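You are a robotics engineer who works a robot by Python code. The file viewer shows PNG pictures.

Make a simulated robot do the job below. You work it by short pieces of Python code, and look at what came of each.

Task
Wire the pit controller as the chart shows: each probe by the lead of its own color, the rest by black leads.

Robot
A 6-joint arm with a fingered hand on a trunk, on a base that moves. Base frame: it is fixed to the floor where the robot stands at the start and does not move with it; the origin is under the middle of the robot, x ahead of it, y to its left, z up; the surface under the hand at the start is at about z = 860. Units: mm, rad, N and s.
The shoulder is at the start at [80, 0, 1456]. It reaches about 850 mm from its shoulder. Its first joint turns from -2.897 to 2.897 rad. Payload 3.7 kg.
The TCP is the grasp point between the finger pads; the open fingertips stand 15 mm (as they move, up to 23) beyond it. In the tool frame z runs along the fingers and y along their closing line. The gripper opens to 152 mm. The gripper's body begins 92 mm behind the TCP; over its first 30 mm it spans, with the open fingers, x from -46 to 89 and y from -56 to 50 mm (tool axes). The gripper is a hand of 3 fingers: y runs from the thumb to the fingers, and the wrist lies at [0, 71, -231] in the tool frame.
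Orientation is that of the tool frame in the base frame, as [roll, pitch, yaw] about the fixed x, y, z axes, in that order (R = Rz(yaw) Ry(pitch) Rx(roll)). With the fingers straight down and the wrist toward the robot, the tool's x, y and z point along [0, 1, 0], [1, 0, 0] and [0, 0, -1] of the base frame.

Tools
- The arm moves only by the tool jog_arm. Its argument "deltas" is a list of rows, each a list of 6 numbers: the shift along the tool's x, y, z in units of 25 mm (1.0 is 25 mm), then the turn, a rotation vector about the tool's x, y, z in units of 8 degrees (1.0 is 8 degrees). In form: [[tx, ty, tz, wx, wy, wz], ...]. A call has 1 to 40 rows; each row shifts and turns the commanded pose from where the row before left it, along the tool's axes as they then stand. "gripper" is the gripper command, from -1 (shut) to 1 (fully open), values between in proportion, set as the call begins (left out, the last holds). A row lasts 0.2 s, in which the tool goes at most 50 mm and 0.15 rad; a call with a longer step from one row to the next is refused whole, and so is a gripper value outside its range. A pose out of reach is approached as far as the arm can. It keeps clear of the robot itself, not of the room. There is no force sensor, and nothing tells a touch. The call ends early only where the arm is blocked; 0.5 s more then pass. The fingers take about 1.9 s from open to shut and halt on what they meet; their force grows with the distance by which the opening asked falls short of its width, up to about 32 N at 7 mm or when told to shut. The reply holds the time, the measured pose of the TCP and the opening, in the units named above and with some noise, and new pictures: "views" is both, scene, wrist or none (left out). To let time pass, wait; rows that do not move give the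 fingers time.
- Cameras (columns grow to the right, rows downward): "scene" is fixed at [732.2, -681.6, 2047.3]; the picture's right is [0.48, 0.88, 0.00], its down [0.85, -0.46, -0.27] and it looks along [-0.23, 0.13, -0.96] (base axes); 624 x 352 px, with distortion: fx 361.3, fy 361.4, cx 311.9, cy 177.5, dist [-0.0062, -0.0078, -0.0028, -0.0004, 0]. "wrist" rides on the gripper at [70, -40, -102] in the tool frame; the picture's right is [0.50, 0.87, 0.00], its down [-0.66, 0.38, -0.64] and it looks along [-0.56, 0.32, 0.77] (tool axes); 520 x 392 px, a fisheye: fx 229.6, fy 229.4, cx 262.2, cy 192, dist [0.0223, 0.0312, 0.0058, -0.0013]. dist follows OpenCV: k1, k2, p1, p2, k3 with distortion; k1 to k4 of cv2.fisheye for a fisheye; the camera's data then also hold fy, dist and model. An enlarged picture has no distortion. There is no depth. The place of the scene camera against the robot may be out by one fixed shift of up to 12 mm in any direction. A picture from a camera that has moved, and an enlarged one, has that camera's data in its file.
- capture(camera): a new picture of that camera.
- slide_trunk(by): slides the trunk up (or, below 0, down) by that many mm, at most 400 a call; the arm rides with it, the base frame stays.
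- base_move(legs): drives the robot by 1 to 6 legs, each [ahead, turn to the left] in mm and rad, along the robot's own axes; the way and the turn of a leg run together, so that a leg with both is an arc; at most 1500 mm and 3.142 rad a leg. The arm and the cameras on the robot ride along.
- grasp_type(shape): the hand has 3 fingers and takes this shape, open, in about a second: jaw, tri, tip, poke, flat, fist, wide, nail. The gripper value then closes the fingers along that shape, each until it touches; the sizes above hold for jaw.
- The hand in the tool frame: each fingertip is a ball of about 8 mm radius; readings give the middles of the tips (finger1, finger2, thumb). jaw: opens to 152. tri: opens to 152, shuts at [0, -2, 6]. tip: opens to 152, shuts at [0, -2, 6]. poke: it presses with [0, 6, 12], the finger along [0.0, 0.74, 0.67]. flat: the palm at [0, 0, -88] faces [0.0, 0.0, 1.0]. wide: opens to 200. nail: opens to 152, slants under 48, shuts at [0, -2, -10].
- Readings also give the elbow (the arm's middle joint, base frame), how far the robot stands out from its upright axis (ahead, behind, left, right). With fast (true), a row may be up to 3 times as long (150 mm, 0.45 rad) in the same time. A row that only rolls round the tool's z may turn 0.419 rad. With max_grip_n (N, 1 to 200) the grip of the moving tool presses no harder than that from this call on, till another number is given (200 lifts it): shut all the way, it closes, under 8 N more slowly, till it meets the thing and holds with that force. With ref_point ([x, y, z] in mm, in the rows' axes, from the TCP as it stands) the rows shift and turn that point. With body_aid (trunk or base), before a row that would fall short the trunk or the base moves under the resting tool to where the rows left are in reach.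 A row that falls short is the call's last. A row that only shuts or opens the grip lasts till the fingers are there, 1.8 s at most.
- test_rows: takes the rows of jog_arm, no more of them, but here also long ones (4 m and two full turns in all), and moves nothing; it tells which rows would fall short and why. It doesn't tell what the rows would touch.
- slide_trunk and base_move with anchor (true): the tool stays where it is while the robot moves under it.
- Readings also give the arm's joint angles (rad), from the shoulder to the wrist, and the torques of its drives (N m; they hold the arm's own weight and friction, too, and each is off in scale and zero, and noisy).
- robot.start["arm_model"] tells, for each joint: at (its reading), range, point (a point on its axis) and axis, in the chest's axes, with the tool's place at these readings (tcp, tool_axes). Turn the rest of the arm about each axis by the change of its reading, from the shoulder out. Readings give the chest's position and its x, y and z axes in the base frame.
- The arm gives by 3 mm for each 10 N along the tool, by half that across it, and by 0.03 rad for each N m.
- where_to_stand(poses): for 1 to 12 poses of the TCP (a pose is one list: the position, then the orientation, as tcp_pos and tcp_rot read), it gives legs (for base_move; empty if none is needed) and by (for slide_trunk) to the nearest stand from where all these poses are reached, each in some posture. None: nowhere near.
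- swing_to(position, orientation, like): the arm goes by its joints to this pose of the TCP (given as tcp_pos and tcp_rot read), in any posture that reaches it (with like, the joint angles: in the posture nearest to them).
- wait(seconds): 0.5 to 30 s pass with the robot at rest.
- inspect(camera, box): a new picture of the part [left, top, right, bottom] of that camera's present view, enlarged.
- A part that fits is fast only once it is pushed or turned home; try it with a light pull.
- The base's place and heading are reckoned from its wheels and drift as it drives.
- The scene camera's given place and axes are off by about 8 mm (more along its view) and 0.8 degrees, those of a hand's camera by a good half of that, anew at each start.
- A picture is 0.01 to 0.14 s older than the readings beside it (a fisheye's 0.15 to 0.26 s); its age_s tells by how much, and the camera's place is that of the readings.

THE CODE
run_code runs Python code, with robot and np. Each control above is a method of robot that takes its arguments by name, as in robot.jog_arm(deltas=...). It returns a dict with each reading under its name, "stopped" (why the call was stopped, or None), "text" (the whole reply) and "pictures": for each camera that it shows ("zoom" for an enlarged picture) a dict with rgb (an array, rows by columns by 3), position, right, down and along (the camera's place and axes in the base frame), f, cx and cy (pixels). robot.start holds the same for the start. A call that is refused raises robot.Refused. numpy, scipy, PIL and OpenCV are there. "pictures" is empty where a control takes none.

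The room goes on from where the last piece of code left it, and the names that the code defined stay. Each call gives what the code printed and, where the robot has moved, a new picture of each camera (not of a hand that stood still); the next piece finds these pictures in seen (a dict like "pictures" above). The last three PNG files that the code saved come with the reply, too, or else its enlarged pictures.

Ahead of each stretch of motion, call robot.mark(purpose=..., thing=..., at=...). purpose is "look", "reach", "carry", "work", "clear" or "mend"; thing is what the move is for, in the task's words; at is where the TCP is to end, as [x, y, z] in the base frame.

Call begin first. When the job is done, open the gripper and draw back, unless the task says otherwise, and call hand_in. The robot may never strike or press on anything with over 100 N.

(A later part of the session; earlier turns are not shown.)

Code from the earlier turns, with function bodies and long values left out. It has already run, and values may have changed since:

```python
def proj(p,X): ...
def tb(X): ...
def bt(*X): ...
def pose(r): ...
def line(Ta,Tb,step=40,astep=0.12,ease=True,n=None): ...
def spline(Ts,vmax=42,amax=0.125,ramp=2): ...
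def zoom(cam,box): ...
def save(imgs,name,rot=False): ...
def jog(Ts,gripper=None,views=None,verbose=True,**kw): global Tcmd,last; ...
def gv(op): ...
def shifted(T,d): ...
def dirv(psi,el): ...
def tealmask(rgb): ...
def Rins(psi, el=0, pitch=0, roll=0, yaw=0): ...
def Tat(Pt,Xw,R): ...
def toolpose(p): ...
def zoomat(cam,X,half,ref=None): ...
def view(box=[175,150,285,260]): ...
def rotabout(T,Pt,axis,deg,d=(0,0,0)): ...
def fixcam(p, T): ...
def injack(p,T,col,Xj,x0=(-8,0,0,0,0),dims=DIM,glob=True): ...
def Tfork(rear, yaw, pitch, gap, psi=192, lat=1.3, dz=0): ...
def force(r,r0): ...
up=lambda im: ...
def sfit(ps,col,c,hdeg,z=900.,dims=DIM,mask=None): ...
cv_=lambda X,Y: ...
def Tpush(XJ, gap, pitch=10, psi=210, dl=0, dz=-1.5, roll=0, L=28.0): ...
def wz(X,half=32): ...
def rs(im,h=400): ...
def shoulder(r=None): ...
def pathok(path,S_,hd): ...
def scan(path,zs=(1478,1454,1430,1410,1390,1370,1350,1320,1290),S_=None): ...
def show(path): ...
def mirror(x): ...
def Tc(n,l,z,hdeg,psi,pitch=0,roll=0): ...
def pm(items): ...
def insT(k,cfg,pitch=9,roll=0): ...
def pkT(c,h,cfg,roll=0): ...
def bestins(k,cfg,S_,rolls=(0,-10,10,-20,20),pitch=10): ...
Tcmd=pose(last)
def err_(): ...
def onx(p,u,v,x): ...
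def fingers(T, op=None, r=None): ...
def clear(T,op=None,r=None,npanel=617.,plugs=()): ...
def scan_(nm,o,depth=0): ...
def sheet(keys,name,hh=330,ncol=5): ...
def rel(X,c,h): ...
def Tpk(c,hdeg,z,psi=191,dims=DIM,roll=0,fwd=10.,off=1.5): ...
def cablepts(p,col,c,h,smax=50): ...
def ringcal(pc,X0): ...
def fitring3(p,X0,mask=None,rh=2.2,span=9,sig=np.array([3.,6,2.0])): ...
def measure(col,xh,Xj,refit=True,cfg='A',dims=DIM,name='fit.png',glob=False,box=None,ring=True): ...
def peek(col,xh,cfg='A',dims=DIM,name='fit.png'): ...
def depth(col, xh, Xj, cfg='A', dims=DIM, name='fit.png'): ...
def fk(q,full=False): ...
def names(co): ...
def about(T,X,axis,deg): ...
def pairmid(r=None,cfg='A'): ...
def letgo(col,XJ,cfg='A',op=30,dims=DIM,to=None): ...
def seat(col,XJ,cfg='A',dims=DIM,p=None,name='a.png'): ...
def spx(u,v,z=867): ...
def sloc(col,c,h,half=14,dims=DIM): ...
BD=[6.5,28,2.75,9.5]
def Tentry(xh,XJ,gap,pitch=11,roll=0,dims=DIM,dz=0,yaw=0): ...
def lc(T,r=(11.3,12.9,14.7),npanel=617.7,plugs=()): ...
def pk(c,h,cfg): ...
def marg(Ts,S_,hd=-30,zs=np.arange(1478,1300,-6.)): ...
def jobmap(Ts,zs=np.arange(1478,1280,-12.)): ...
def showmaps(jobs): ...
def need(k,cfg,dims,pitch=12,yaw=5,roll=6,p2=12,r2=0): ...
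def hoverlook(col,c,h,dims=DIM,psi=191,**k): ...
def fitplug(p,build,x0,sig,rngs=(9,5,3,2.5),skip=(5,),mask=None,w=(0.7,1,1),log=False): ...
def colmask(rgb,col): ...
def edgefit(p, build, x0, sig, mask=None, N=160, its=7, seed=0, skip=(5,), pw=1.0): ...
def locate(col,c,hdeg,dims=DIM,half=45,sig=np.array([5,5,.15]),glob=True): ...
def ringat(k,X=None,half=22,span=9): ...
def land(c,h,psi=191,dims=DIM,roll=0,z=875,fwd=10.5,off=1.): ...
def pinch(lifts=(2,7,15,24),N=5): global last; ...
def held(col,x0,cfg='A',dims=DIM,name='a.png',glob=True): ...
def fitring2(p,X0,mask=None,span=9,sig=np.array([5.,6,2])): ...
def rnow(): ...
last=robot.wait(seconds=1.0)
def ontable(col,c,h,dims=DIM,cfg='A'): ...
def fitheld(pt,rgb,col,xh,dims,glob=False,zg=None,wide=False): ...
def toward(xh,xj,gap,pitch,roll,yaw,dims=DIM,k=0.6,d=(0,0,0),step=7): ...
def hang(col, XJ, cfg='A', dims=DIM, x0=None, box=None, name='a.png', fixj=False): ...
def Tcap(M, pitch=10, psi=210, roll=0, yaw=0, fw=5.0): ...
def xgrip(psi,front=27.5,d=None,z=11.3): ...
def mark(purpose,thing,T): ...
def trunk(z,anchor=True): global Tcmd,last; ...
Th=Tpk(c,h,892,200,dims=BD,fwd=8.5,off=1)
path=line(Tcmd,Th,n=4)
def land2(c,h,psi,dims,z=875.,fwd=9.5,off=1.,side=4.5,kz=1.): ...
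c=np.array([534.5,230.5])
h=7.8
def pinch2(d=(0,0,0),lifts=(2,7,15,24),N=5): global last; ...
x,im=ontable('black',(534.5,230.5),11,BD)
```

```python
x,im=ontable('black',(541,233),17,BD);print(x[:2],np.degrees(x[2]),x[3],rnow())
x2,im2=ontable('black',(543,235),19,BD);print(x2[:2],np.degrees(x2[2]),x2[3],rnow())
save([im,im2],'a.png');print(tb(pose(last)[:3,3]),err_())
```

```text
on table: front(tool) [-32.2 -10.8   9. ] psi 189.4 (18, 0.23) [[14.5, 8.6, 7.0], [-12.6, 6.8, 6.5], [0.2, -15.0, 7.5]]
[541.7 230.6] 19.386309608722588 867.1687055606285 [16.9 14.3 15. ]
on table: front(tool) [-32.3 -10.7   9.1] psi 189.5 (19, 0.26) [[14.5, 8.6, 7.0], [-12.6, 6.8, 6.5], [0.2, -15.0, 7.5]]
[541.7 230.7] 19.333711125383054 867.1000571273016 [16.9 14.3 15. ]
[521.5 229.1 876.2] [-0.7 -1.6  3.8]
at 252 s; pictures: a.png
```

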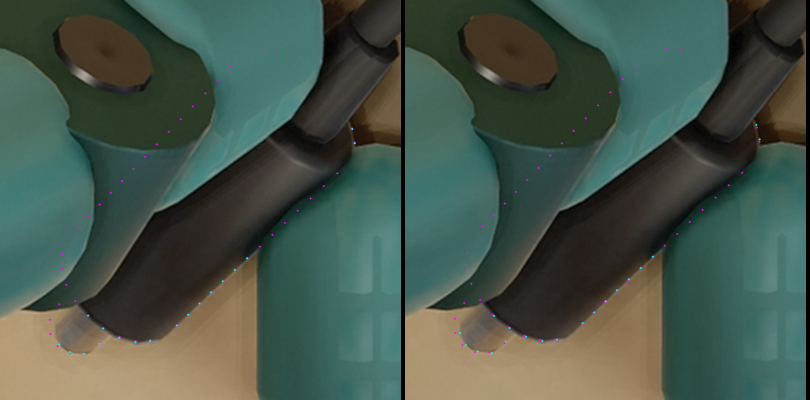

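```python
X=np.array([610.5,227.8,899.5])
def Tlean(xh,XJ,gap,lean,roll=0,yaw=0,dims=BD,s=21.,dpsi=0,d=(0,0,0)):
    # the pinch point (s behind the plug's front) on the jack's axis, plug front 'gap' from the panel, hand leaning back
    G=xh[:3]-dirv(*xh[3:5])*s
    R=Rins(np.degrees(xh[3])+dpsi,0,lean,roll,yaw)
    return Tat(G,np.array(XJ)+[-gap-s,0,0]+np.array(d),R)
S_,hd=shoulder()
for psi,r in((191,(10,12.9,14.7)),(196,(10,13.5,14.5))):
  xh=xgrip(psi,27)
  for lean in(12,18,24,30):
    print(psi,lean,[(rol,float(lc(Tlean(xh,X,0,lean,rol),r=r,npanel=X[0])[0]).__round__(1),np.round(marg([Tlean(xh,X,g,lean,rol) for g in(8,-14)],S_,hd),2).tolist()) for rol in(0,10,20,30)])
```

```text
191 12 [(0, -3.6, [0.13, 1340.0]), (10, -2.2, [0.28, 1394.0]), (20, -1.5, [0.41, 1424.0]), (30, -1.1, [0.53, 1442.0])]
191 18 [(0, 0.7, [0.19, 1370.0]), (10, 1.7, [0.34, 1412.0]), (20, 2.3, [0.47, 1436.0]), (30, 2.6, [0.59, 1448.0])]
191 24 [(0, 5.0, [0.25, 1382.0]), (10, 5.5, [0.38, 1424.0]), (20, 5.9, [0.51, 1442.0]), (30, 6.0, [0.64, 1454.0])]
191 30 [(0, 9.0, [0.29, 1394.0]), (10, 9.3, [0.42, 1424.0]), (20, 9.3, [0.54, 1448.0]), (30, 9.4, [0.67, 1454.0])]
196 12 [(0, -2.1, [0.18, 1352.0]), (10, -0.8, [0.33, 1400.0]), (20, -0.1, [0.45, 1430.0]), (30, 0.4, [0.57, 1442.0])]
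196 18 [(0, 2.1, [0.24, 1370.0]), (10, 3.0, [0.38, 1412.0]), (20, 3.6, [0.5, 1436.0]), (30, 3.8, [0.63, 1448.0])]
196 24 [(0, 6.3, [0.29, 1388.0]), (10, 6.7, [0.42, 1424.0]), (20, 7.0, [0.55, 1442.0]), (30, 7.1, [0.66, 1448.0])]
196 30 [(0, 10.1, [0.33, 1394.0]), (10, 10.1, [0.45, 1424.0]), (20, 10.1, [0.57, 1442.0]), (30, 10.1, [0.69, 1448.0])]
at 252 s; pictures: none, as the robot has not moved
```

```python
c=np.array([541.5,230.6]);h=19.
Th=shifted(Tpk(c,h,886,188,dims=BD,fwd=10.5,off=2),(0.8,0,-2.6))
mark('mend','ALARM lead plug',shifted(Th,(0,0,-10)))
path=[shifted(Tcmd,(0,0,2)),shifted(Tcmd,(0,0,4)),shifted(Tcmd,(0,0,9))]+line(shifted(Tcmd,(0,0,9)),Th,n=2);assert show(path)
jog(path,gripper=gv(36),max_grip_n=20)
c,h=hoverlook('black',c,h,BD,188,fwd=10.5,off=2)
```

```text
rows 5 margin 0.17 at 4 chart 403 probes 179 wall 323 jump 0.06 q end [-1.38, 0.85, 0.0, 0.56, -0.66, -1.65, -1.22]
stopped None | tcp(t) [528.4 231.7 884.2] err(t) [-1.3 -0.1  0.8] roterr deg [ 1.1  0.5 -0. ] open 38.0 t 254.0
black centre [542.8 230.6] heading 14.7 (46, 0.28) (region [542.7 231. ] 15.5 )
cable [(-12, 1.3), (-18, 1.8), (-24, 2.3), (-30, 3.1), (-36, 4.0)] tips [[-22.2, 15.2], [23.4, 21.6], [6.1, -21.0]]
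at 254 s; pictures: scene, wrist, a.png
```

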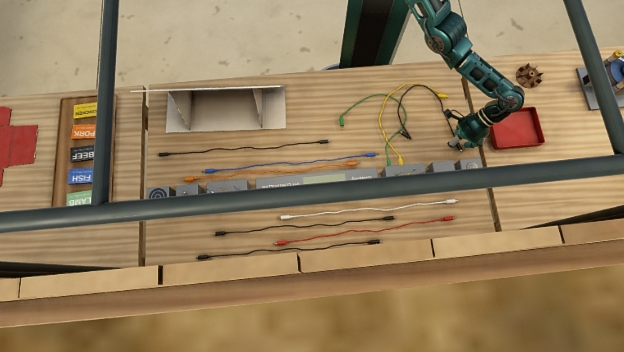

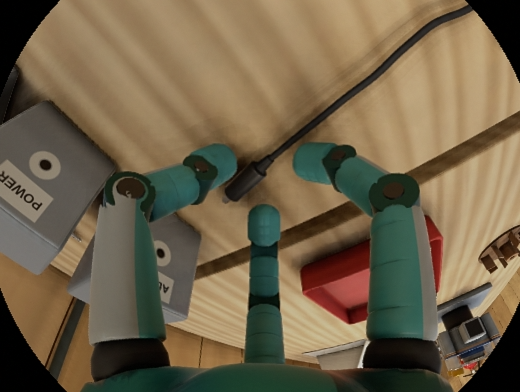

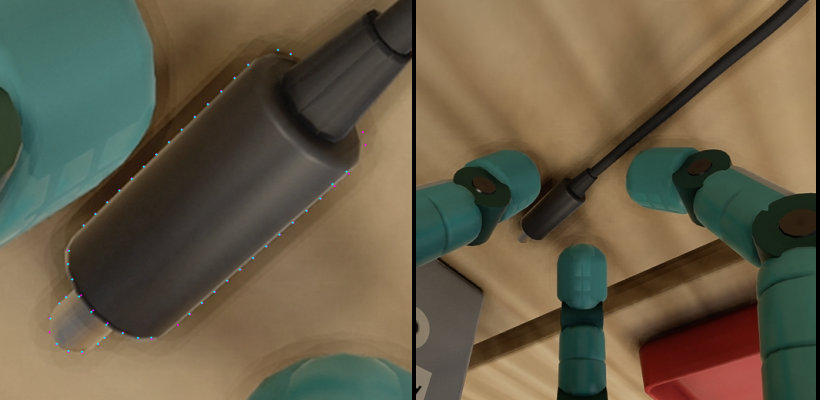

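```python
def land2(c,h,psi,dims,z=875.4,fwd=11.,off=1.5,side=1.,ez=2.6):
    e=err_();e=np.array([0.7*e[0],0.7*e[1],ez])
    W=lambda zz,o:shifted(Tpk(c,h,zz,psi,dims=dims,fwd=fwd,off=o),-e)
    path=line(Tcmd,W(z+4,off+side),step=9,astep=0.1)+[W(z+1,off+side*0.5),W(z,off)];assert show(path)
    return jog(path)
land2(c,h,190,BD,fwd=11.5,off=2)
x,im0=ontable('black',c,h,BD)
pinch2(d=(0,0,0.5),lifts=())
x,im=ontable('black',x[:2]+[1,0.5],np.degrees(x[2])+2,BD);print(x,rnow());save([im0,im,rs(zoom('wrist',[200,130,300,230])['rgb'])],'a.png')
```

```text
rows 3 margin -0.02 at 2 chart 410 probes 178 wall 321 jump 0.05 q end [-1.37, 0.92, 0.0, 0.37, -0.65, -1.57, -1.12]
Traceback (most recent call last):
  File "code204", line 6, in <module>
    land2(c,h,190,BD,fwd=11.5,off=2)
    ~~~~~^^^^^^^^^^^^^^^^^^^^^^^^^^^
  File "code204", line 4, in land2
    path=line(Tcmd,W(z+4,off+side),step=9,astep=0.1)+[W(z+1,off+side*0.5),W(z,off)];assert show(path)
                                                                                           ~~~~^^^^^^
AssertionError
at 254 s; pictures: none, as the robot has not moved
```

```python
P_=[Tpk(c,h,z,190,dims=BD,fwd=11.5,off=2) for z in(893,872.5)]
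scan(P_,zs=(1390,1380,1370,1360,1350))
xh=xgrip(190,27)
scan([Tlean(xh,X,g,20,15) for g in(20,8,-14)],zs=(1430,1410,1390,1380,1370,1360,1350))
scan([Tlean(xh,X,g,20,8) for g in(20,8,-14)],zs=(1410,1390,1380,1370,1360,1350))
```

```text
1390 margin -0.00 at 1 chart 406 probes 179 wall 322 jump 0.24
1380 margin 0.14 at 1 chart 401 probes 179 wall 322 jump 0.17
1370 margin 0.22 at 0 chart 397 probes 179 wall 322 jump 0.13
1360 margin 0.18 at 0 chart 394 probes 179 wall 322 jump 0.11
1350 margin 0.15 at 0 chart 390 probes 179 wall 322 jump 0.10
1430 margin 0.38 at 0 chart 386 probes 139 wall 288 jump 0.14
1410 margin 0.31 at 0 chart 382 probes 139 wall 288 jump 0.13
1390 margin 0.25 at 0 chart 379 probes 139 wall 288 jump 0.12
1380 margin 0.22 at 0 chart 378 probes 139 wall 288 jump 0.11
1370 margin 0.19 at 0 chart 376 probes 139 wall 288 jump 0.11
1360 margin 0.16 at 0 chart 374 probes 139 wall 288 jump 0.11
1350 margin 0.14 at 0 chart 372 probes 139 wall 288 jump 0.11
1410 margin 0.28 at 0 chart 397 probes 151 wall 288 jump 0.16
1390 margin 0.22 at 0 chart 391 probes 151 wall 288 jump 0.14
1380 margin 0.19 at 0 chart 389 probes 151 wall 288 jump 0.13
1370 margin 0.17 at 0 chart 386 probes 151 wall 288 jump 0.13
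1360 margin 0.14 at 0 chart 384 probes 151 wall 288 jump 0.12
1350 margin 0.11 at 0 chart 381 probes 151 wall 288 jump 0.12
at 254 s; pictures: none, as the robot has not moved
```

```python
trunk(1374)
land2(c,h,190,BD,fwd=11.5,off=2)
x,im0=ontable('black',c,h,BD)
pinch2(d=(0,0,0.5),lifts=())
x,im=ontable('black',x[:2]+[1,0.5],np.degrees(x[2])+2,BD);print(x,rnow());save([im0,im,rs(zoom('wrist',[200,130,300,230])['rgb'])],'a.png')
```

```text
trunk [ 124.8  -83.2 1374.4] stopped None tool moved [-0.1 -0.4  2. ]
rows 3 margin 0.15 at 2 chart 401 probes 178 wall 321 jump 0.02 q end [-1.38, 0.87, 0.0, 0.53, -0.65, -1.67, -1.19]
stopped None | tcp(t) [531.2 233.1 876.5] err(t) [-1.   0.1  3.7] roterr deg [0.9 0.4 0.2] open 37.7 t 255.8
on table: front(tool) [-24.1  -9.7   9.4] psi 189.8 (49, 0.26) [[23.2, 12.7, 5.9], [-22.4, 12.8, 6.5], [0.2, -27.2, 6.0]]
after rows 9.2 [[13.2, 7.6, 7.2], [-15.1, 8.0, 6.1], [0.3, -15.1, 8.3]] 878.7
on table: front(tool) [-26.4  -7.1   9.9] psi 187.3 (27, 0.25) [[13.2, 7.6, 7.2], [-15.1, 8.0, 6.1], [0.3, -15.1, 8.3]]
[544.6 233.2   0.3 868.8] [15.2 17.1 15.1]
at 257 s; pictures: scene, wrist, a.png
```

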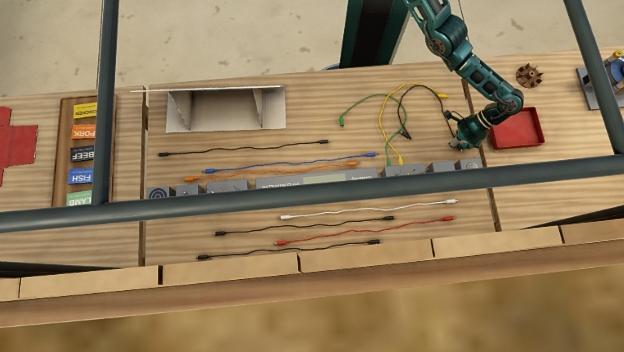

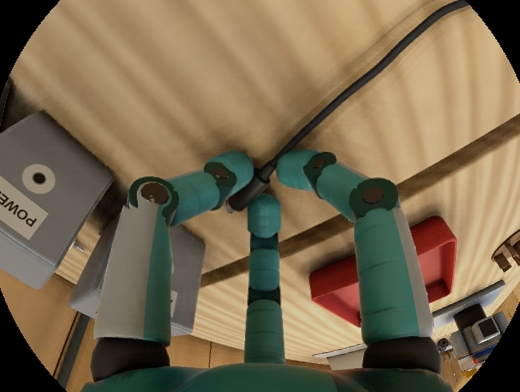

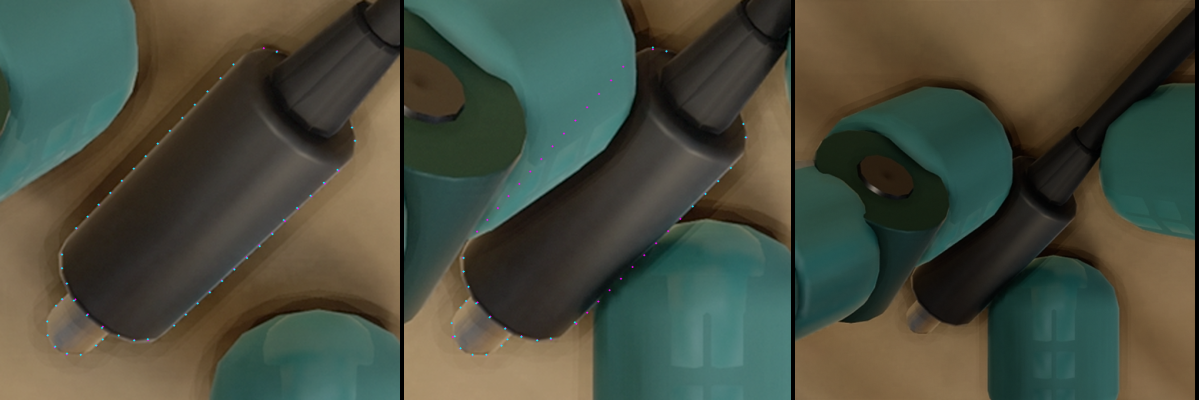

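```python
Tq=shifted(Tcmd,(0,0,2.5));jog([Tq,Tq.copy(),Tq.copy()])
print(last['fingertips'],rnow(),last['tcp_pos'])
x,im=ontable('black',x[:2],np.degrees(x[2]),BD);print(x,rnow());save([im,rs(zoom('wrist',[200,130,300,230])['rgb'])],'a.png')
```

```text
stopped None | tcp(t) [531.3 232.6 878.8] err(t) [-0.8 -0.4  3. ] roterr deg [1.1 0.4 0.3] open 9.1 t 257.6
[[8.3, 5.1, 4.3], [-9.8, 6.3, 4.8], [0.0, -14.7, 6.5]] [ 9.7 11.7 14.7] [580.0, 3.9, 878.8]
on table: front(tool) [-26.3  -8.1  10.8] psi 187.3 (16, 0.36) [[8.3, 5.1, 4.3], [-9.8, 6.3, 4.8], [0.0, -14.7, 6.5]]
[545.2 232.4   0.3 867.9] [ 9.7 11.7 14.7]
at 258 s; pictures: scene, wrist, a.png
```

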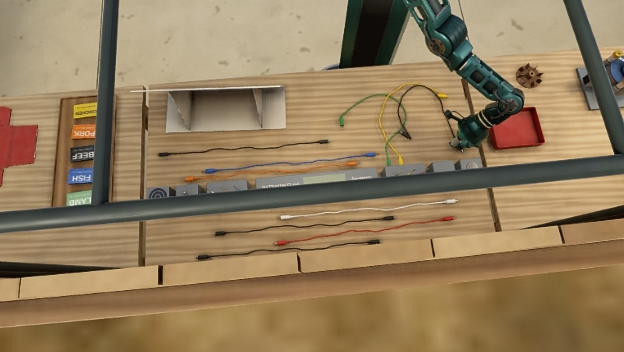

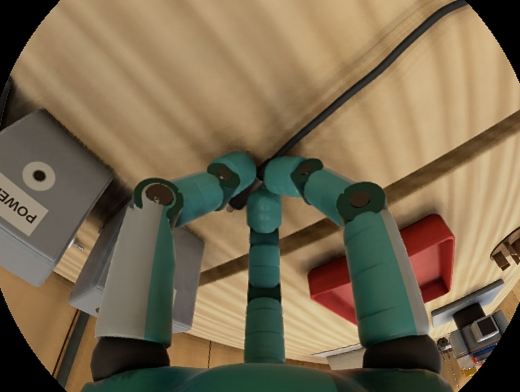

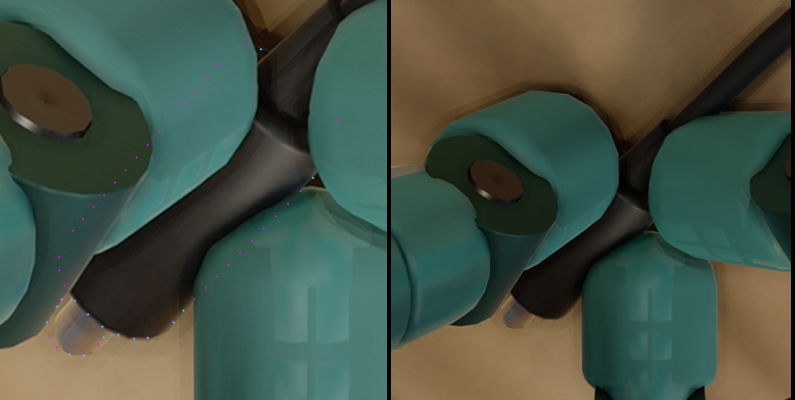

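```python
Tq=shifted(Tcmd,(0,0,-1.0));jog([Tcmd.copy(),Tq,Tq.copy()],gripper=gv(21),max_grip_n=20)
print(last['fingertips'],rnow(),last['tcp_pos'])
x,im0=ontable('black',x[:2],np.degrees(x[2]),BD);save([im0,rs(zoom('wrist',[200,130,300,230])['rgb'])],'a.png')
```

```text
stopped None | tcp(t) [531.6 233.3 875.5] err(t) [-0.6  0.2  0.7] roterr deg [1.1 0.4 0.2] open 22.1 t 259.0
[[16.7, 9.4, 5.5], [-15.9, 8.7, 5.9], [0.5, -19.0, 6.3]] [19.2 18.1 19. ] [580.5, 4.4, 875.5]
on table: front(tool) [-24.5 -10.7   9.3] psi 190.0 (28, 0.22) [[16.7, 9.4, 5.5], [-15.9, 8.7, 5.9], [0.5, -19.0, 6.3]]
at 259 s; pictures: scene, wrist, a.png
```

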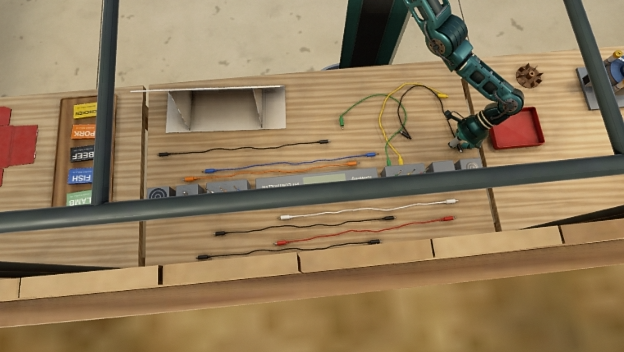

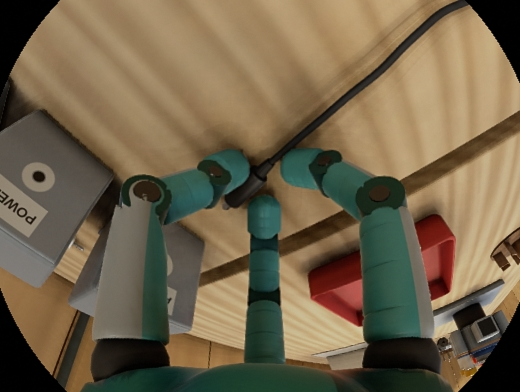

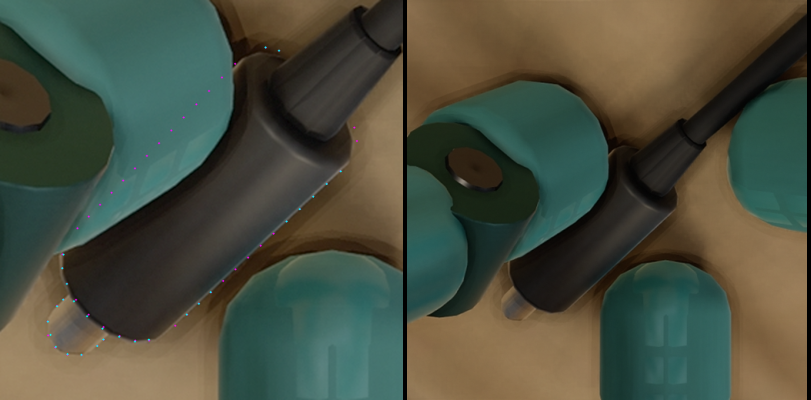

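```python
pinch2(d=(0.3,-1.2,1.0),lifts=())
print(err_(),rnow())
x,im=ontable('black',x[:2],np.degrees(x[2]),BD);print(x,rnow());save([im,rs(zoom('wrist',[200,130,300,230])['rgb'])],'a.png')
```

```text
after rows 11.0 [[9.9, 4.5, 6.6], [-12.5, 6.6, 5.9], [0.2, -15.8, 7.0]] 876.5
[-0.8  0.1  0.7] [10.9 14.1 15.8]
on table: front(tool) [-25.8  -8.4   8.5] psi 187.2 (20, 0.37) [[9.9, 4.5, 6.6], [-12.5, 6.6, 5.9], [0.2, -15.8, 7.0]]
[545.2 231.    0.3 867.8] [10.9 14.1 15.8]
at 260 s; pictures: scene, wrist, a.png
```

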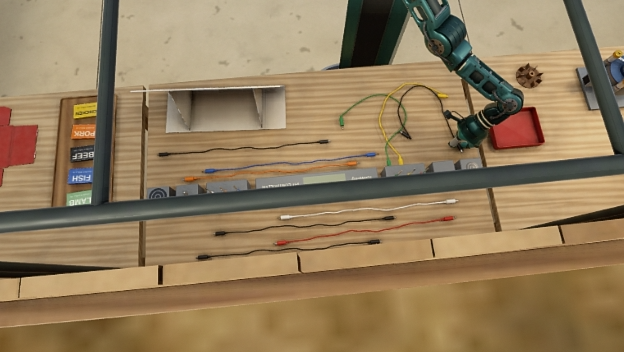

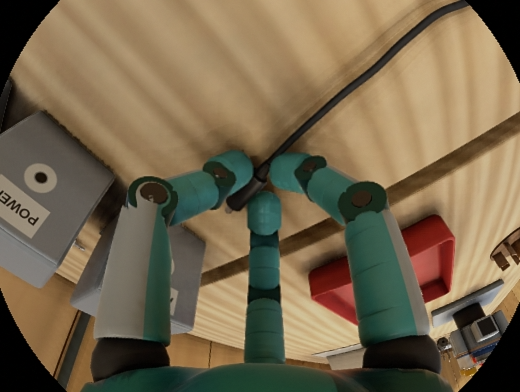

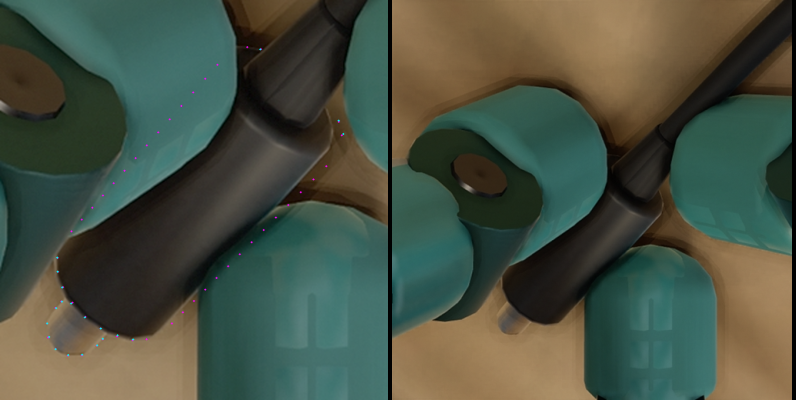

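```python
X=np.array([610.5,227.8,899.5]);ZG=9.8
xh=np.r_[-26.5,-7.5,9.8,np.radians(185),0]
Ta=Tentry(xh,X,16,7,12,BD,yaw=2)
mark('carry','ALARM lead plug',Tlean(xh,X,0,20,15))
p0=[shifted(Tcmd,(0,0,d)) for d in(2,7)]
path=p0+spline([p0[-1],shifted(p0[-1],(3,0,14)),Ta],vmax=11,amax=0.06,ramp=1);assert show(path)
jog(path);print(last['fingertips'],rnow())
m=measure('black',xh,X,dims=BD)
```

```text
rows 12 margin 0.15 at 11 chart 382 probes 150 wall 310 jump 0.05 q end [-1.29, 0.73, 0.0, 0.98, -0.51, -1.86, -1.04]
stopped None | tcp(t) [556.  229.9 908.8] err(t) [-0.9 -0.5  3.3] roterr deg [ 1.2  0.4 -0.1] open 10.9 t 263.0
[[7.2, 4.4, 5.6], [-9.9, 6.4, 3.6], [-0.4, -14.1, 5.9]] [ 8.4 11.8 14.1]
front [-25.6  -9.5  10.9] psi 185.5 el 3.1 tip [-35.  -10.4  11.4] (15, 0.2)
jack [608.3 226.9 902.8] (55, 30, 0.27) tip-jack [-15.3  -1.3  -2.4] plug yaw 0.5 pitch 3.8
at 263 s; pictures: scene, wrist, fit.png
```

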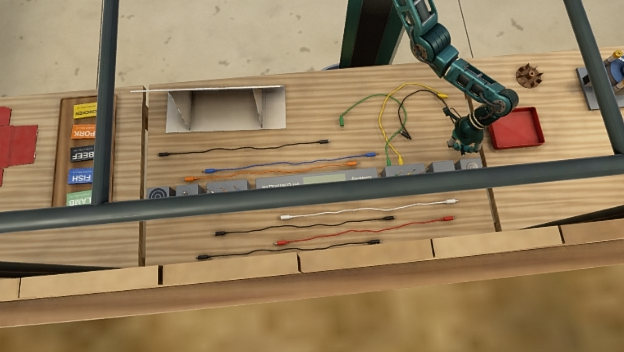

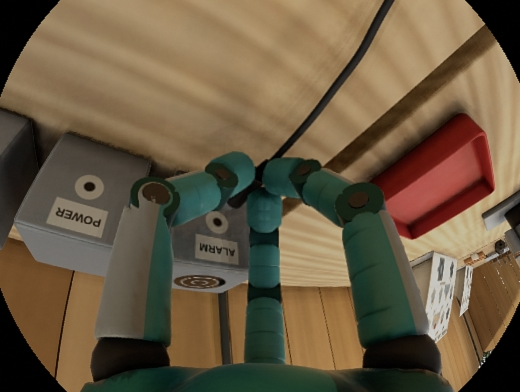

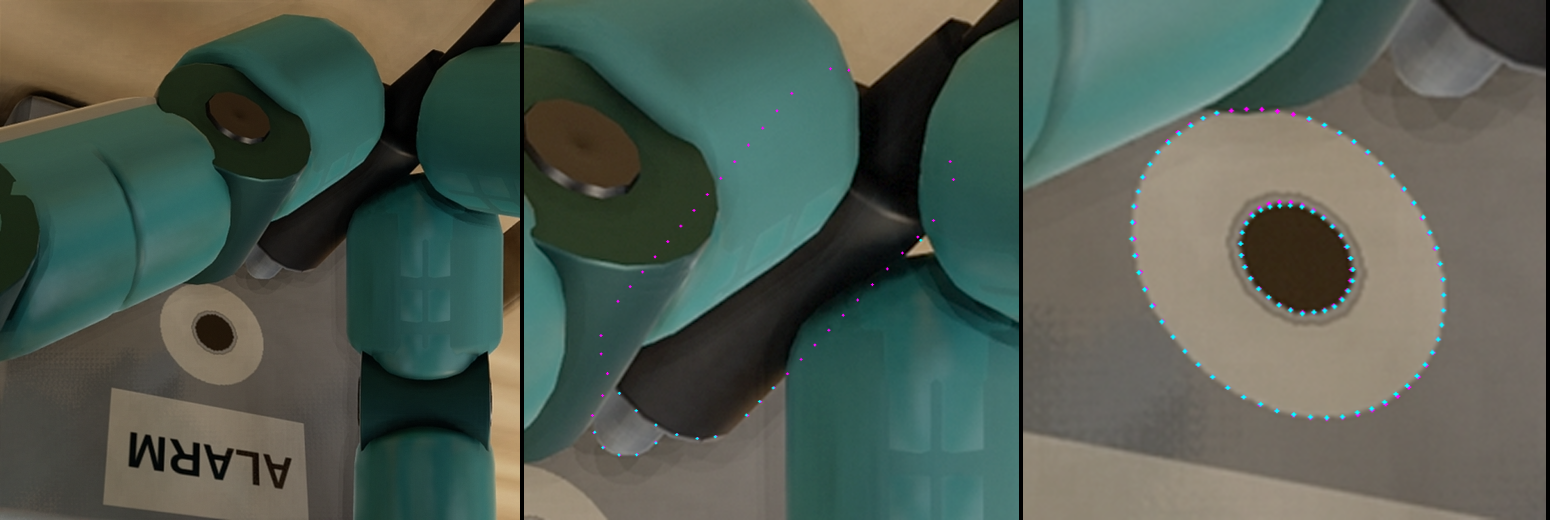

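```python
xh=m['x'];xj=m['xj']
toward(xh,xj,1.5,9,12,1,BD,k=1.0,step=6);print(last['fingertips'],rnow(),last['opening'])
m=measure('black',xh,xj,dims=BD)
tq0=last['joint torques']
```

```text
rows 3 margin 0.16 at 0 chart 382 probes 150 wall 304 jump 0.02 q end [-1.3, 0.72, 0.0, 0.98, -0.55, -1.81, -0.97]
stopped None | tcp(t) [568.9 233.3 906. ] err(t) [-1.2  0.4  1.7] roterr deg [1.3 0.4 0. ] open 10.9 t 264.0
[[7.2, 4.4, 5.6], [-9.9, 6.4, 3.6], [-0.4, -14.1, 5.9]] [ 8.4 11.8 14.1] 10.9
front [-25.6  -9.5  11. ] psi 184.6 el 3.3 tip [-35.1 -10.3  11.5] (15, 0.23)
jack [607.3 226.8 902.5] (31, 13, 0.24) tip-jack [-0.8  1.4 -1.8] plug yaw -0.2 pitch 8.6
at 264 s; pictures: scene, wrist, fit.png
```

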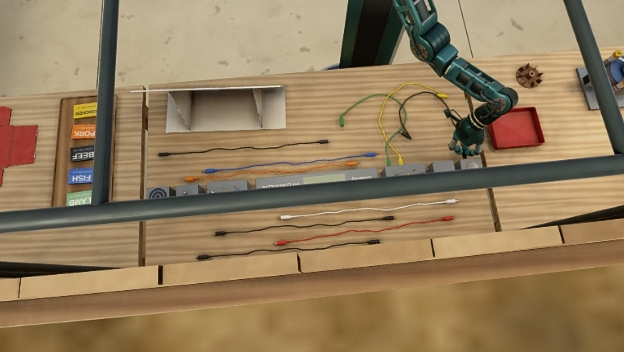

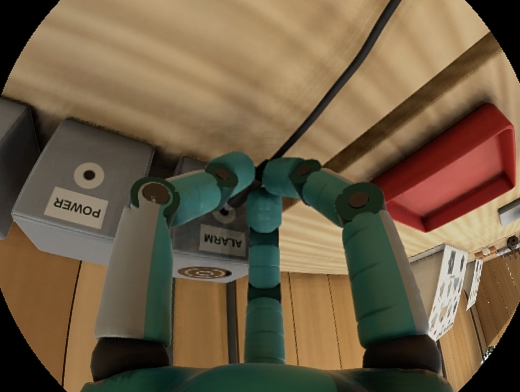

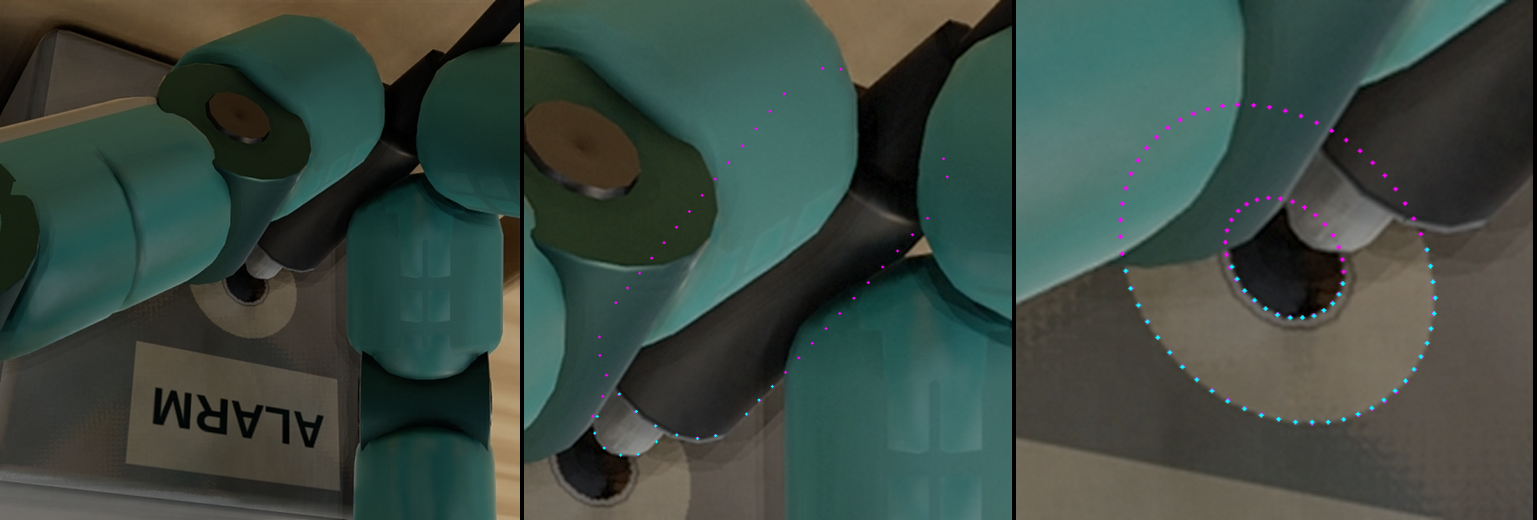

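```python
mark('work','ALARM lead plug into the ALARM box',Tlean(xh,X,0,20,15))
Tq=shifted(Tcmd,(6.5,-0.8,1.3))
jog([shifted(Tcmd,(1.5,-0.8,1.3)),shifted(Tcmd,(4,-0.8,1.3)),Tq]);print(last['fingertips'],rnow(),last['opening'],force(last,tq0))
m=depth('black',m['x'],xj,dims=BD)
```

```text
stopped None | tcp(t) [573.3 232.7 908. ] err(t) [-3.4  0.6  2.4] roterr deg [1.2 0.8 0. ] open 10.7 t 264.8
[[7.2, 4.4, 5.6], [-8.6, 4.0, 5.0], [-0.4, -14.1, 5.9]] [ 8.4  9.5 14.1] 10.7 [ 3.7 -0.1  1.1]
front [-25.5  -9.4  11.4] psi 183.5 el 4.4 tip [-34.9  -9.9  12.1] (15, 0.4)
jack [607.2 226.2 903.4] (24, 0, 0.21) tip-jack [ 3.6  1.8 -1.5] plug yaw 1.2 pitch 7.3
pin showing 8.6 depth 0.9 hole at [609.9 228.  901.8] miss 0.4
at 265 s; pictures: scene, wrist, fit.png
```

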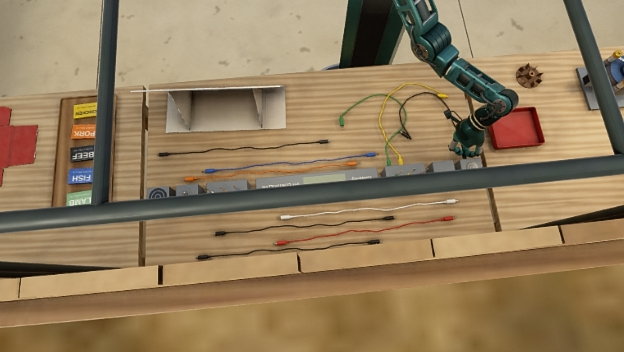

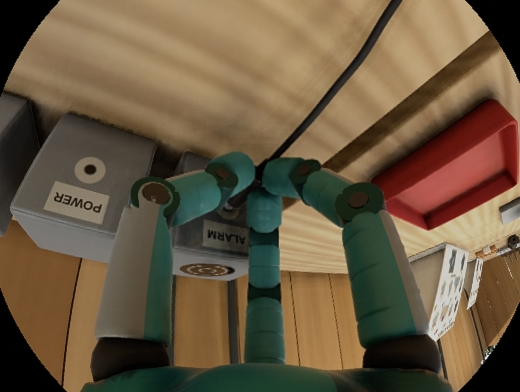

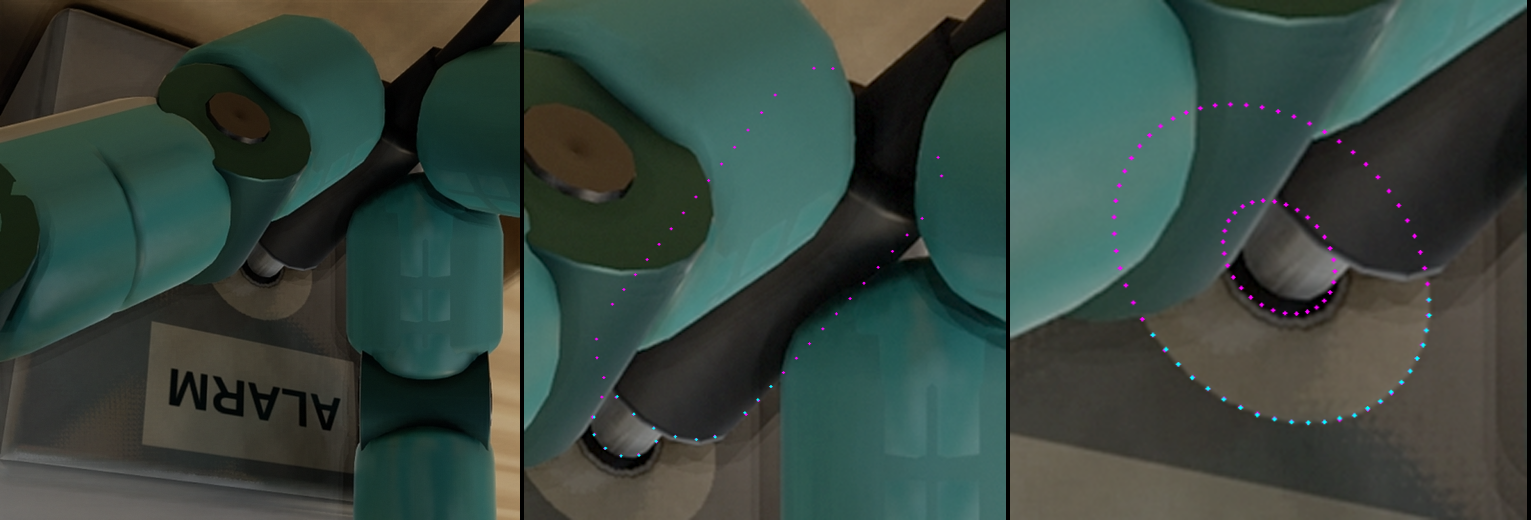

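```python
p_before=m['p']
jog([Tcmd.copy(),Tcmd.copy(),Tcmd.copy()],gripper=-1,max_grip_n=11);print(last['fingertips'],rnow(),last['opening'],force(last,tq0))
m=depth('black',m['x'],xj,dims=BD)
save([p_before['rgb'],m['p']['rgb']],'b.png')
```

```text
stopped None | tcp(t) [573.6 232.4 908.1] err(t) [-3.   0.3  2.5] roterr deg [1.2 0.8 0. ] open 10.1 t 265.5
[[6.4, 4.0, 6.2], [-8.6, 4.0, 5.0], [-0.4, -14.1, 5.9]] [ 7.5  9.5 14.1] 10.1 [ 4.4 -0.1 -0.1]
front [-24.3  -9.6  11.1] psi 183.9 el 3.6 tip [-33.8 -10.3  11.7] (13, 0.09)
jack [605.4 225.8 903.2] (23, 0, 0.23) tip-jack [ 4.6  1.4 -1.1] plug yaw 0.6 pitch 8.0
pin showing 7.1 depth 2.4 hole at [607.6 227.2 901.8] miss 0.2
at 266 s; pictures: scene, wrist, fit.png, b.png
```

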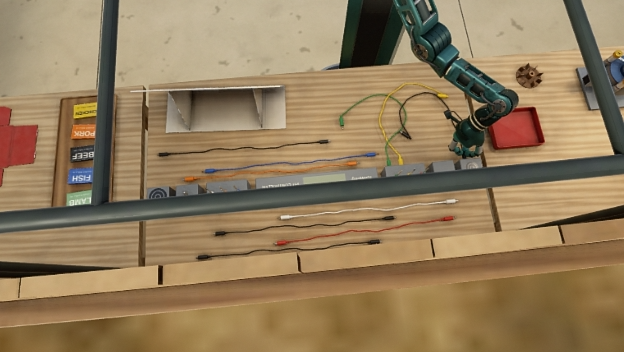

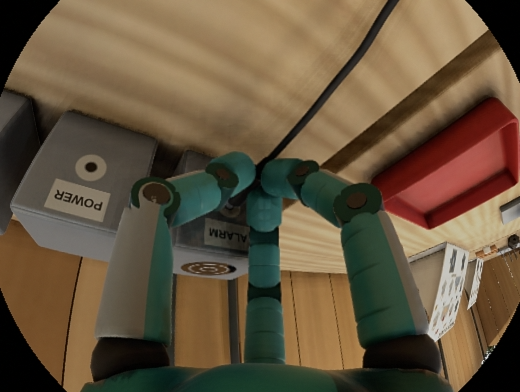

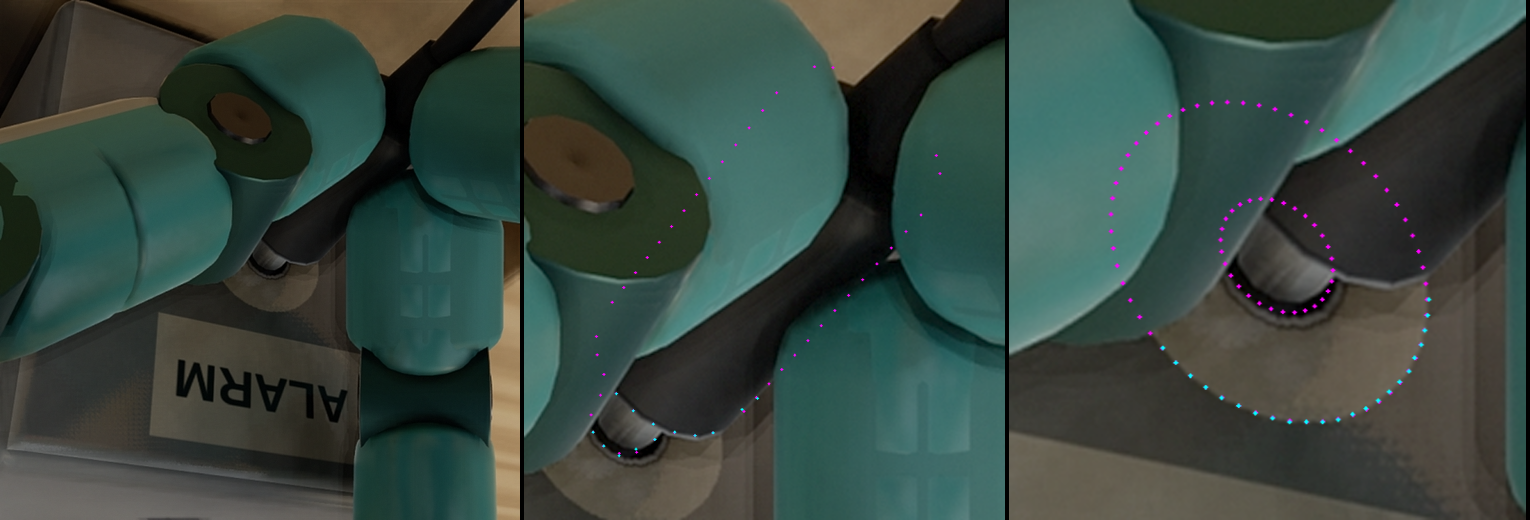

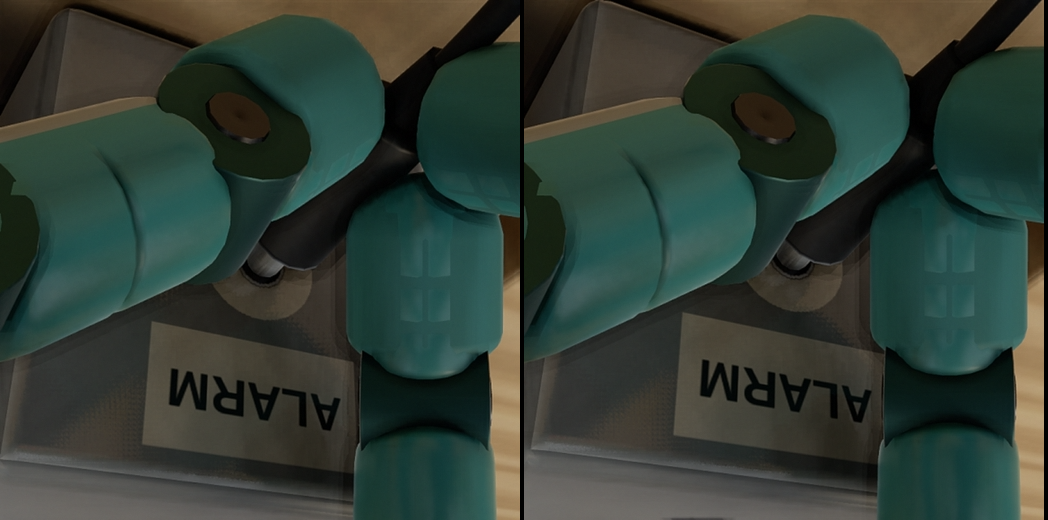

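```python
print('link',lc(pose(last),r=(8,11.5,14.5),npanel=610.5))
p_before=m['p']
jog([shifted(Tcmd,d) for d in((0,0,0),(2,0,0.4),(4,0,0.8),(6,0,1.2))],gripper=-1,max_grip_n=18);print(last['fingertips'],rnow(),last['opening'],force(last,tq0))
m=depth('black',m['x'],xj,dims=BD)
print('link',lc(pose(last),r=(8,11.5,14.5),npanel=610.5))
save([p_before['rgb'],m['p']['rgb']],'b.png')
```

```text
link [ 3.4 31.2]
stopped None | tcp(t) [580.3 232.8 910.1] err(t) [-2.3  0.7  3.3] roterr deg [ 1.2  0.2 -0. ] open 0.2 t 266.8
[[7.3, 4.0, 7.1], [-6.7, 3.8, 6.3], [0.2, -7.8, 7.3]] [8.3 7.7 7.8] 0.2 [ 2.3 -0.3 -1. ]
front [-24.6  -9.9  11. ] psi 184.0 el 3.5 tip [-34.1 -10.6  11.6] (0, 0)
jack [608.3 226.9 902.8] (0, 0, nan) tip-jack [8.7 0.3 1.7] plug yaw 0.4 pitch 8.7
pin showing 0.5 depth 9.0 hole at [608.1 227.2 903.1] miss 0.5
link [-1.6 33.2]
at 267 s; pictures: scene, wrist, fit.png, b.png
```

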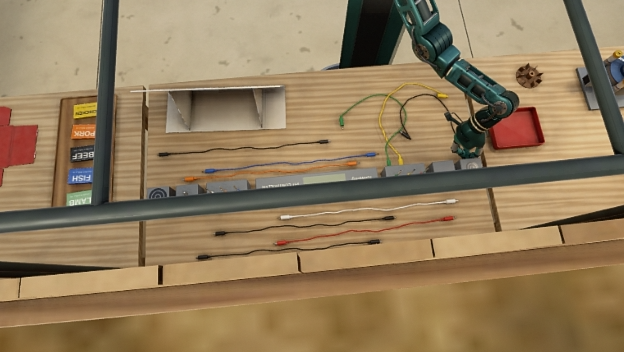

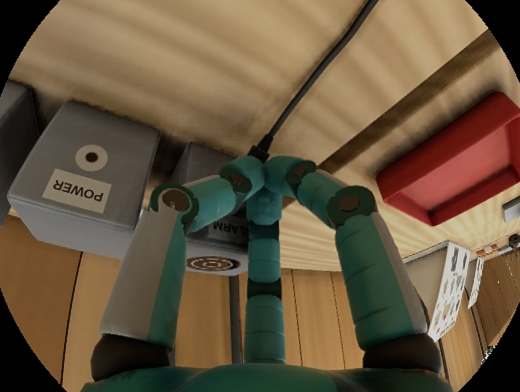

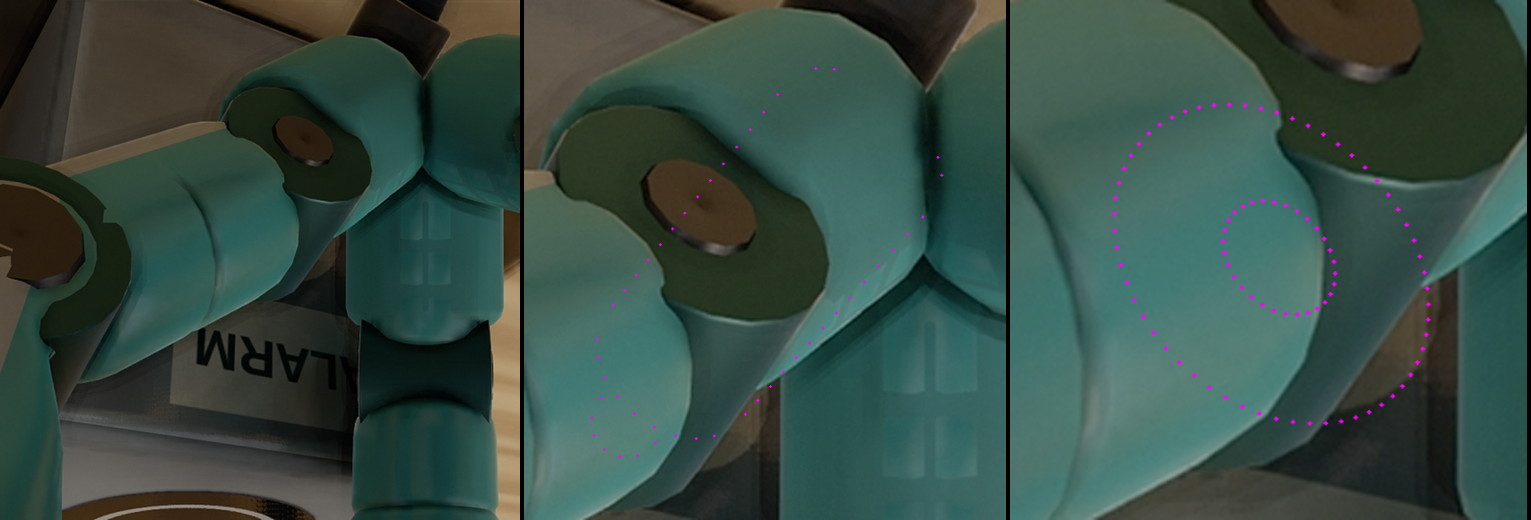

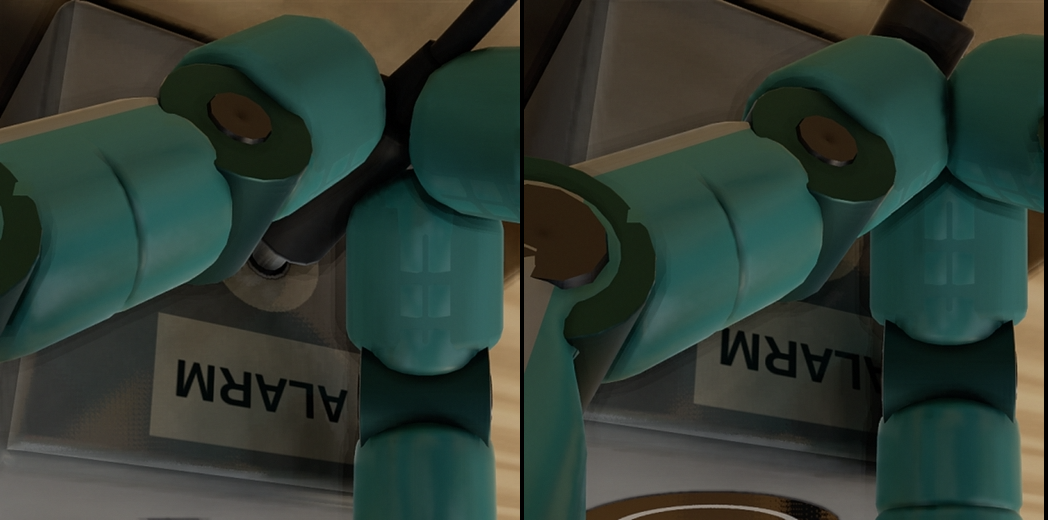

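```python
z1=zoom('wrist',[200,90,330,220]);z2=zoom('scene',[445,135,485,175]);save([z1['rgb'],rs(z2['rgb'],520)],'a.png')
pc=fixcam(z1,pose(last))
for pit in(0,15,25,35):
    a=dirv(0,np.radians(pit));Xr=np.array([610.5,227.8,901.5])-a*(7.3+28)
    print(pit,Xr,proj(pc,bt(Xr)))
print('table',proj(pc,bt(575,228,867)))
```

```text
0 [575.2 227.8 901.5] [[252.8 332.3]]
15 [576.4 227.8 892.4] [[244.1 290.6]]
25 [578.5 227.8 886.6] [[234.2 270.8]]
35 [581.6 227.8 881.3] [[221.9 257.8]]
table [[240.  174.2]]
at 267 s; pictures: a.png
```

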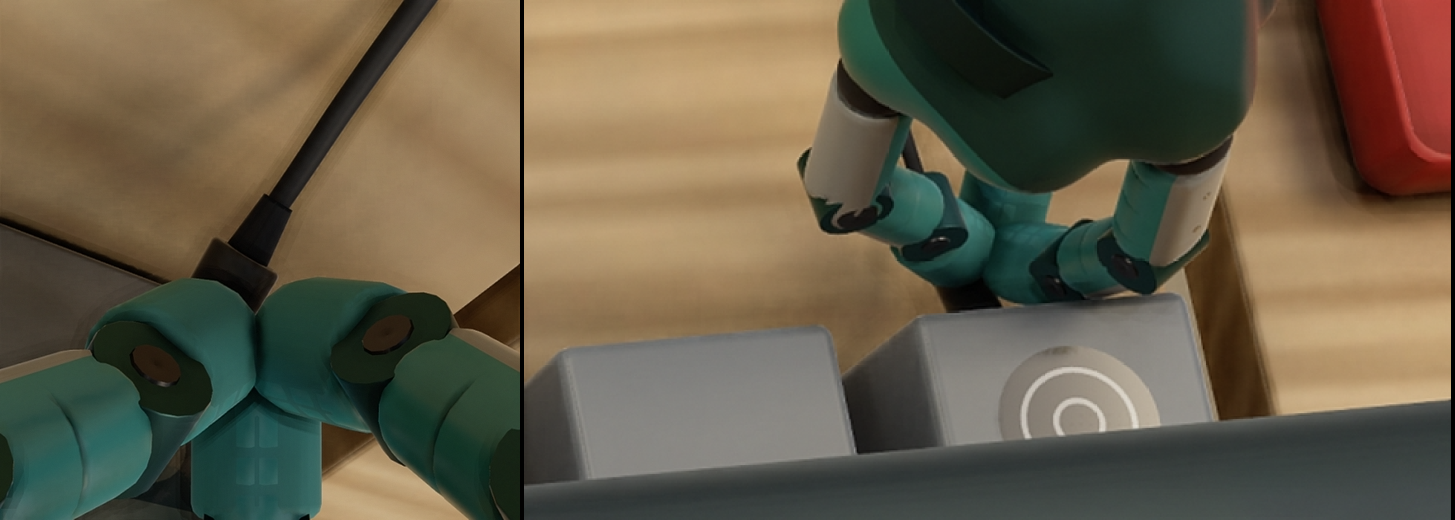

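```python
XJ=np.array([610.,228.,900.8]);rear=np.array([578.5,227.8,886.])
Tb_=Tfork(rear,0,6,8,psi=196,lat=1.3,dz=16)
def Tfk(M,lean=6,psi=210,roll=0,yaw=0,r=10.6,zc=8.):
    # hand pose with the middle of the two front tips (at radius r) at M
    R=Rins(psi,0,lean,roll,yaw);return Tat([r/2*np.cos(np.radians(210)),r/2*np.sin(np.radians(210)),zc],M,R)
print(tb(Tb_[:3,3]))
for T in(Tb_,Tfk(rear+[-11,0,0],6,208,5),Tfk(XJ+[-34.5,0,0],10,208,5),Tfk(XJ+[-18,0,3],10,208,5)):
    show([T]);print(lc(T,r=(10.6,)*3,npanel=610.5))
mark('clear','ALARM lead plug',Tb_)
T1_=shifted(Tcmd,(-12,0,4));jog([shifted(Tcmd,(-3,0,2)),T1_],verbose=False)
path=line(Tcmd,Tb_,step=7,astep=0.09);assert show(path)
jog(path,gripper=gv(32),max_grip_n=20)
hg=hang('black',XJ,dims=BD,box=[195,135,305,245])
```

```text
[561.7 229.1 905.8]
rows 1 margin 0.19 at 0 chart 401 probes 166 wall 303 jump 0.00 q end [-1.36, 0.91, 0.0, 0.57, -0.68, -1.75, -1.07]
[11.6 30.5]
rows 1 margin 0.34 at 0 chart 389 probes 156 wall 304 jump 0.00 q end [-1.34, 0.74, 0.0, 0.88, -0.68, -1.67, -1.31]
[15.4 18.2]
rows 1 margin 0.32 at 0 chart 388 probes 156 wall 304 jump 0.00 q end [-1.35, 0.71, 0.0, 0.97, -0.73, -1.69, -1.31]
[15.2 31.9]
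rows 1 margin 0.36 at 0 chart 389 probes 148 wall 287 jump 0.00 q end [-1.33, 0.77, 0.0, 0.87, -0.73, -1.64, -1.29]
[ 0.  34.9]
rows 4 margin 0.19 at 0 chart 387 probes 153 wall 303 jump 0.14 q end [-1.35, 0.9, 0.0, 0.58, -0.69, -1.75, -1.08]
stopped None | tcp(t) [561.3 227.9 908.1] err(t) [-0.3 -1.2  2.3] roterr deg [1.2 0.6 0.1] open 31.6 t 269.2
hole [611.8 228.1 897.8] gap 7.9 yaw -1.6 pitch 28.3 rear [580.2 229.  880.8] (39, 0.33)
at 269 s; pictures: scene, wrist, a.png
```

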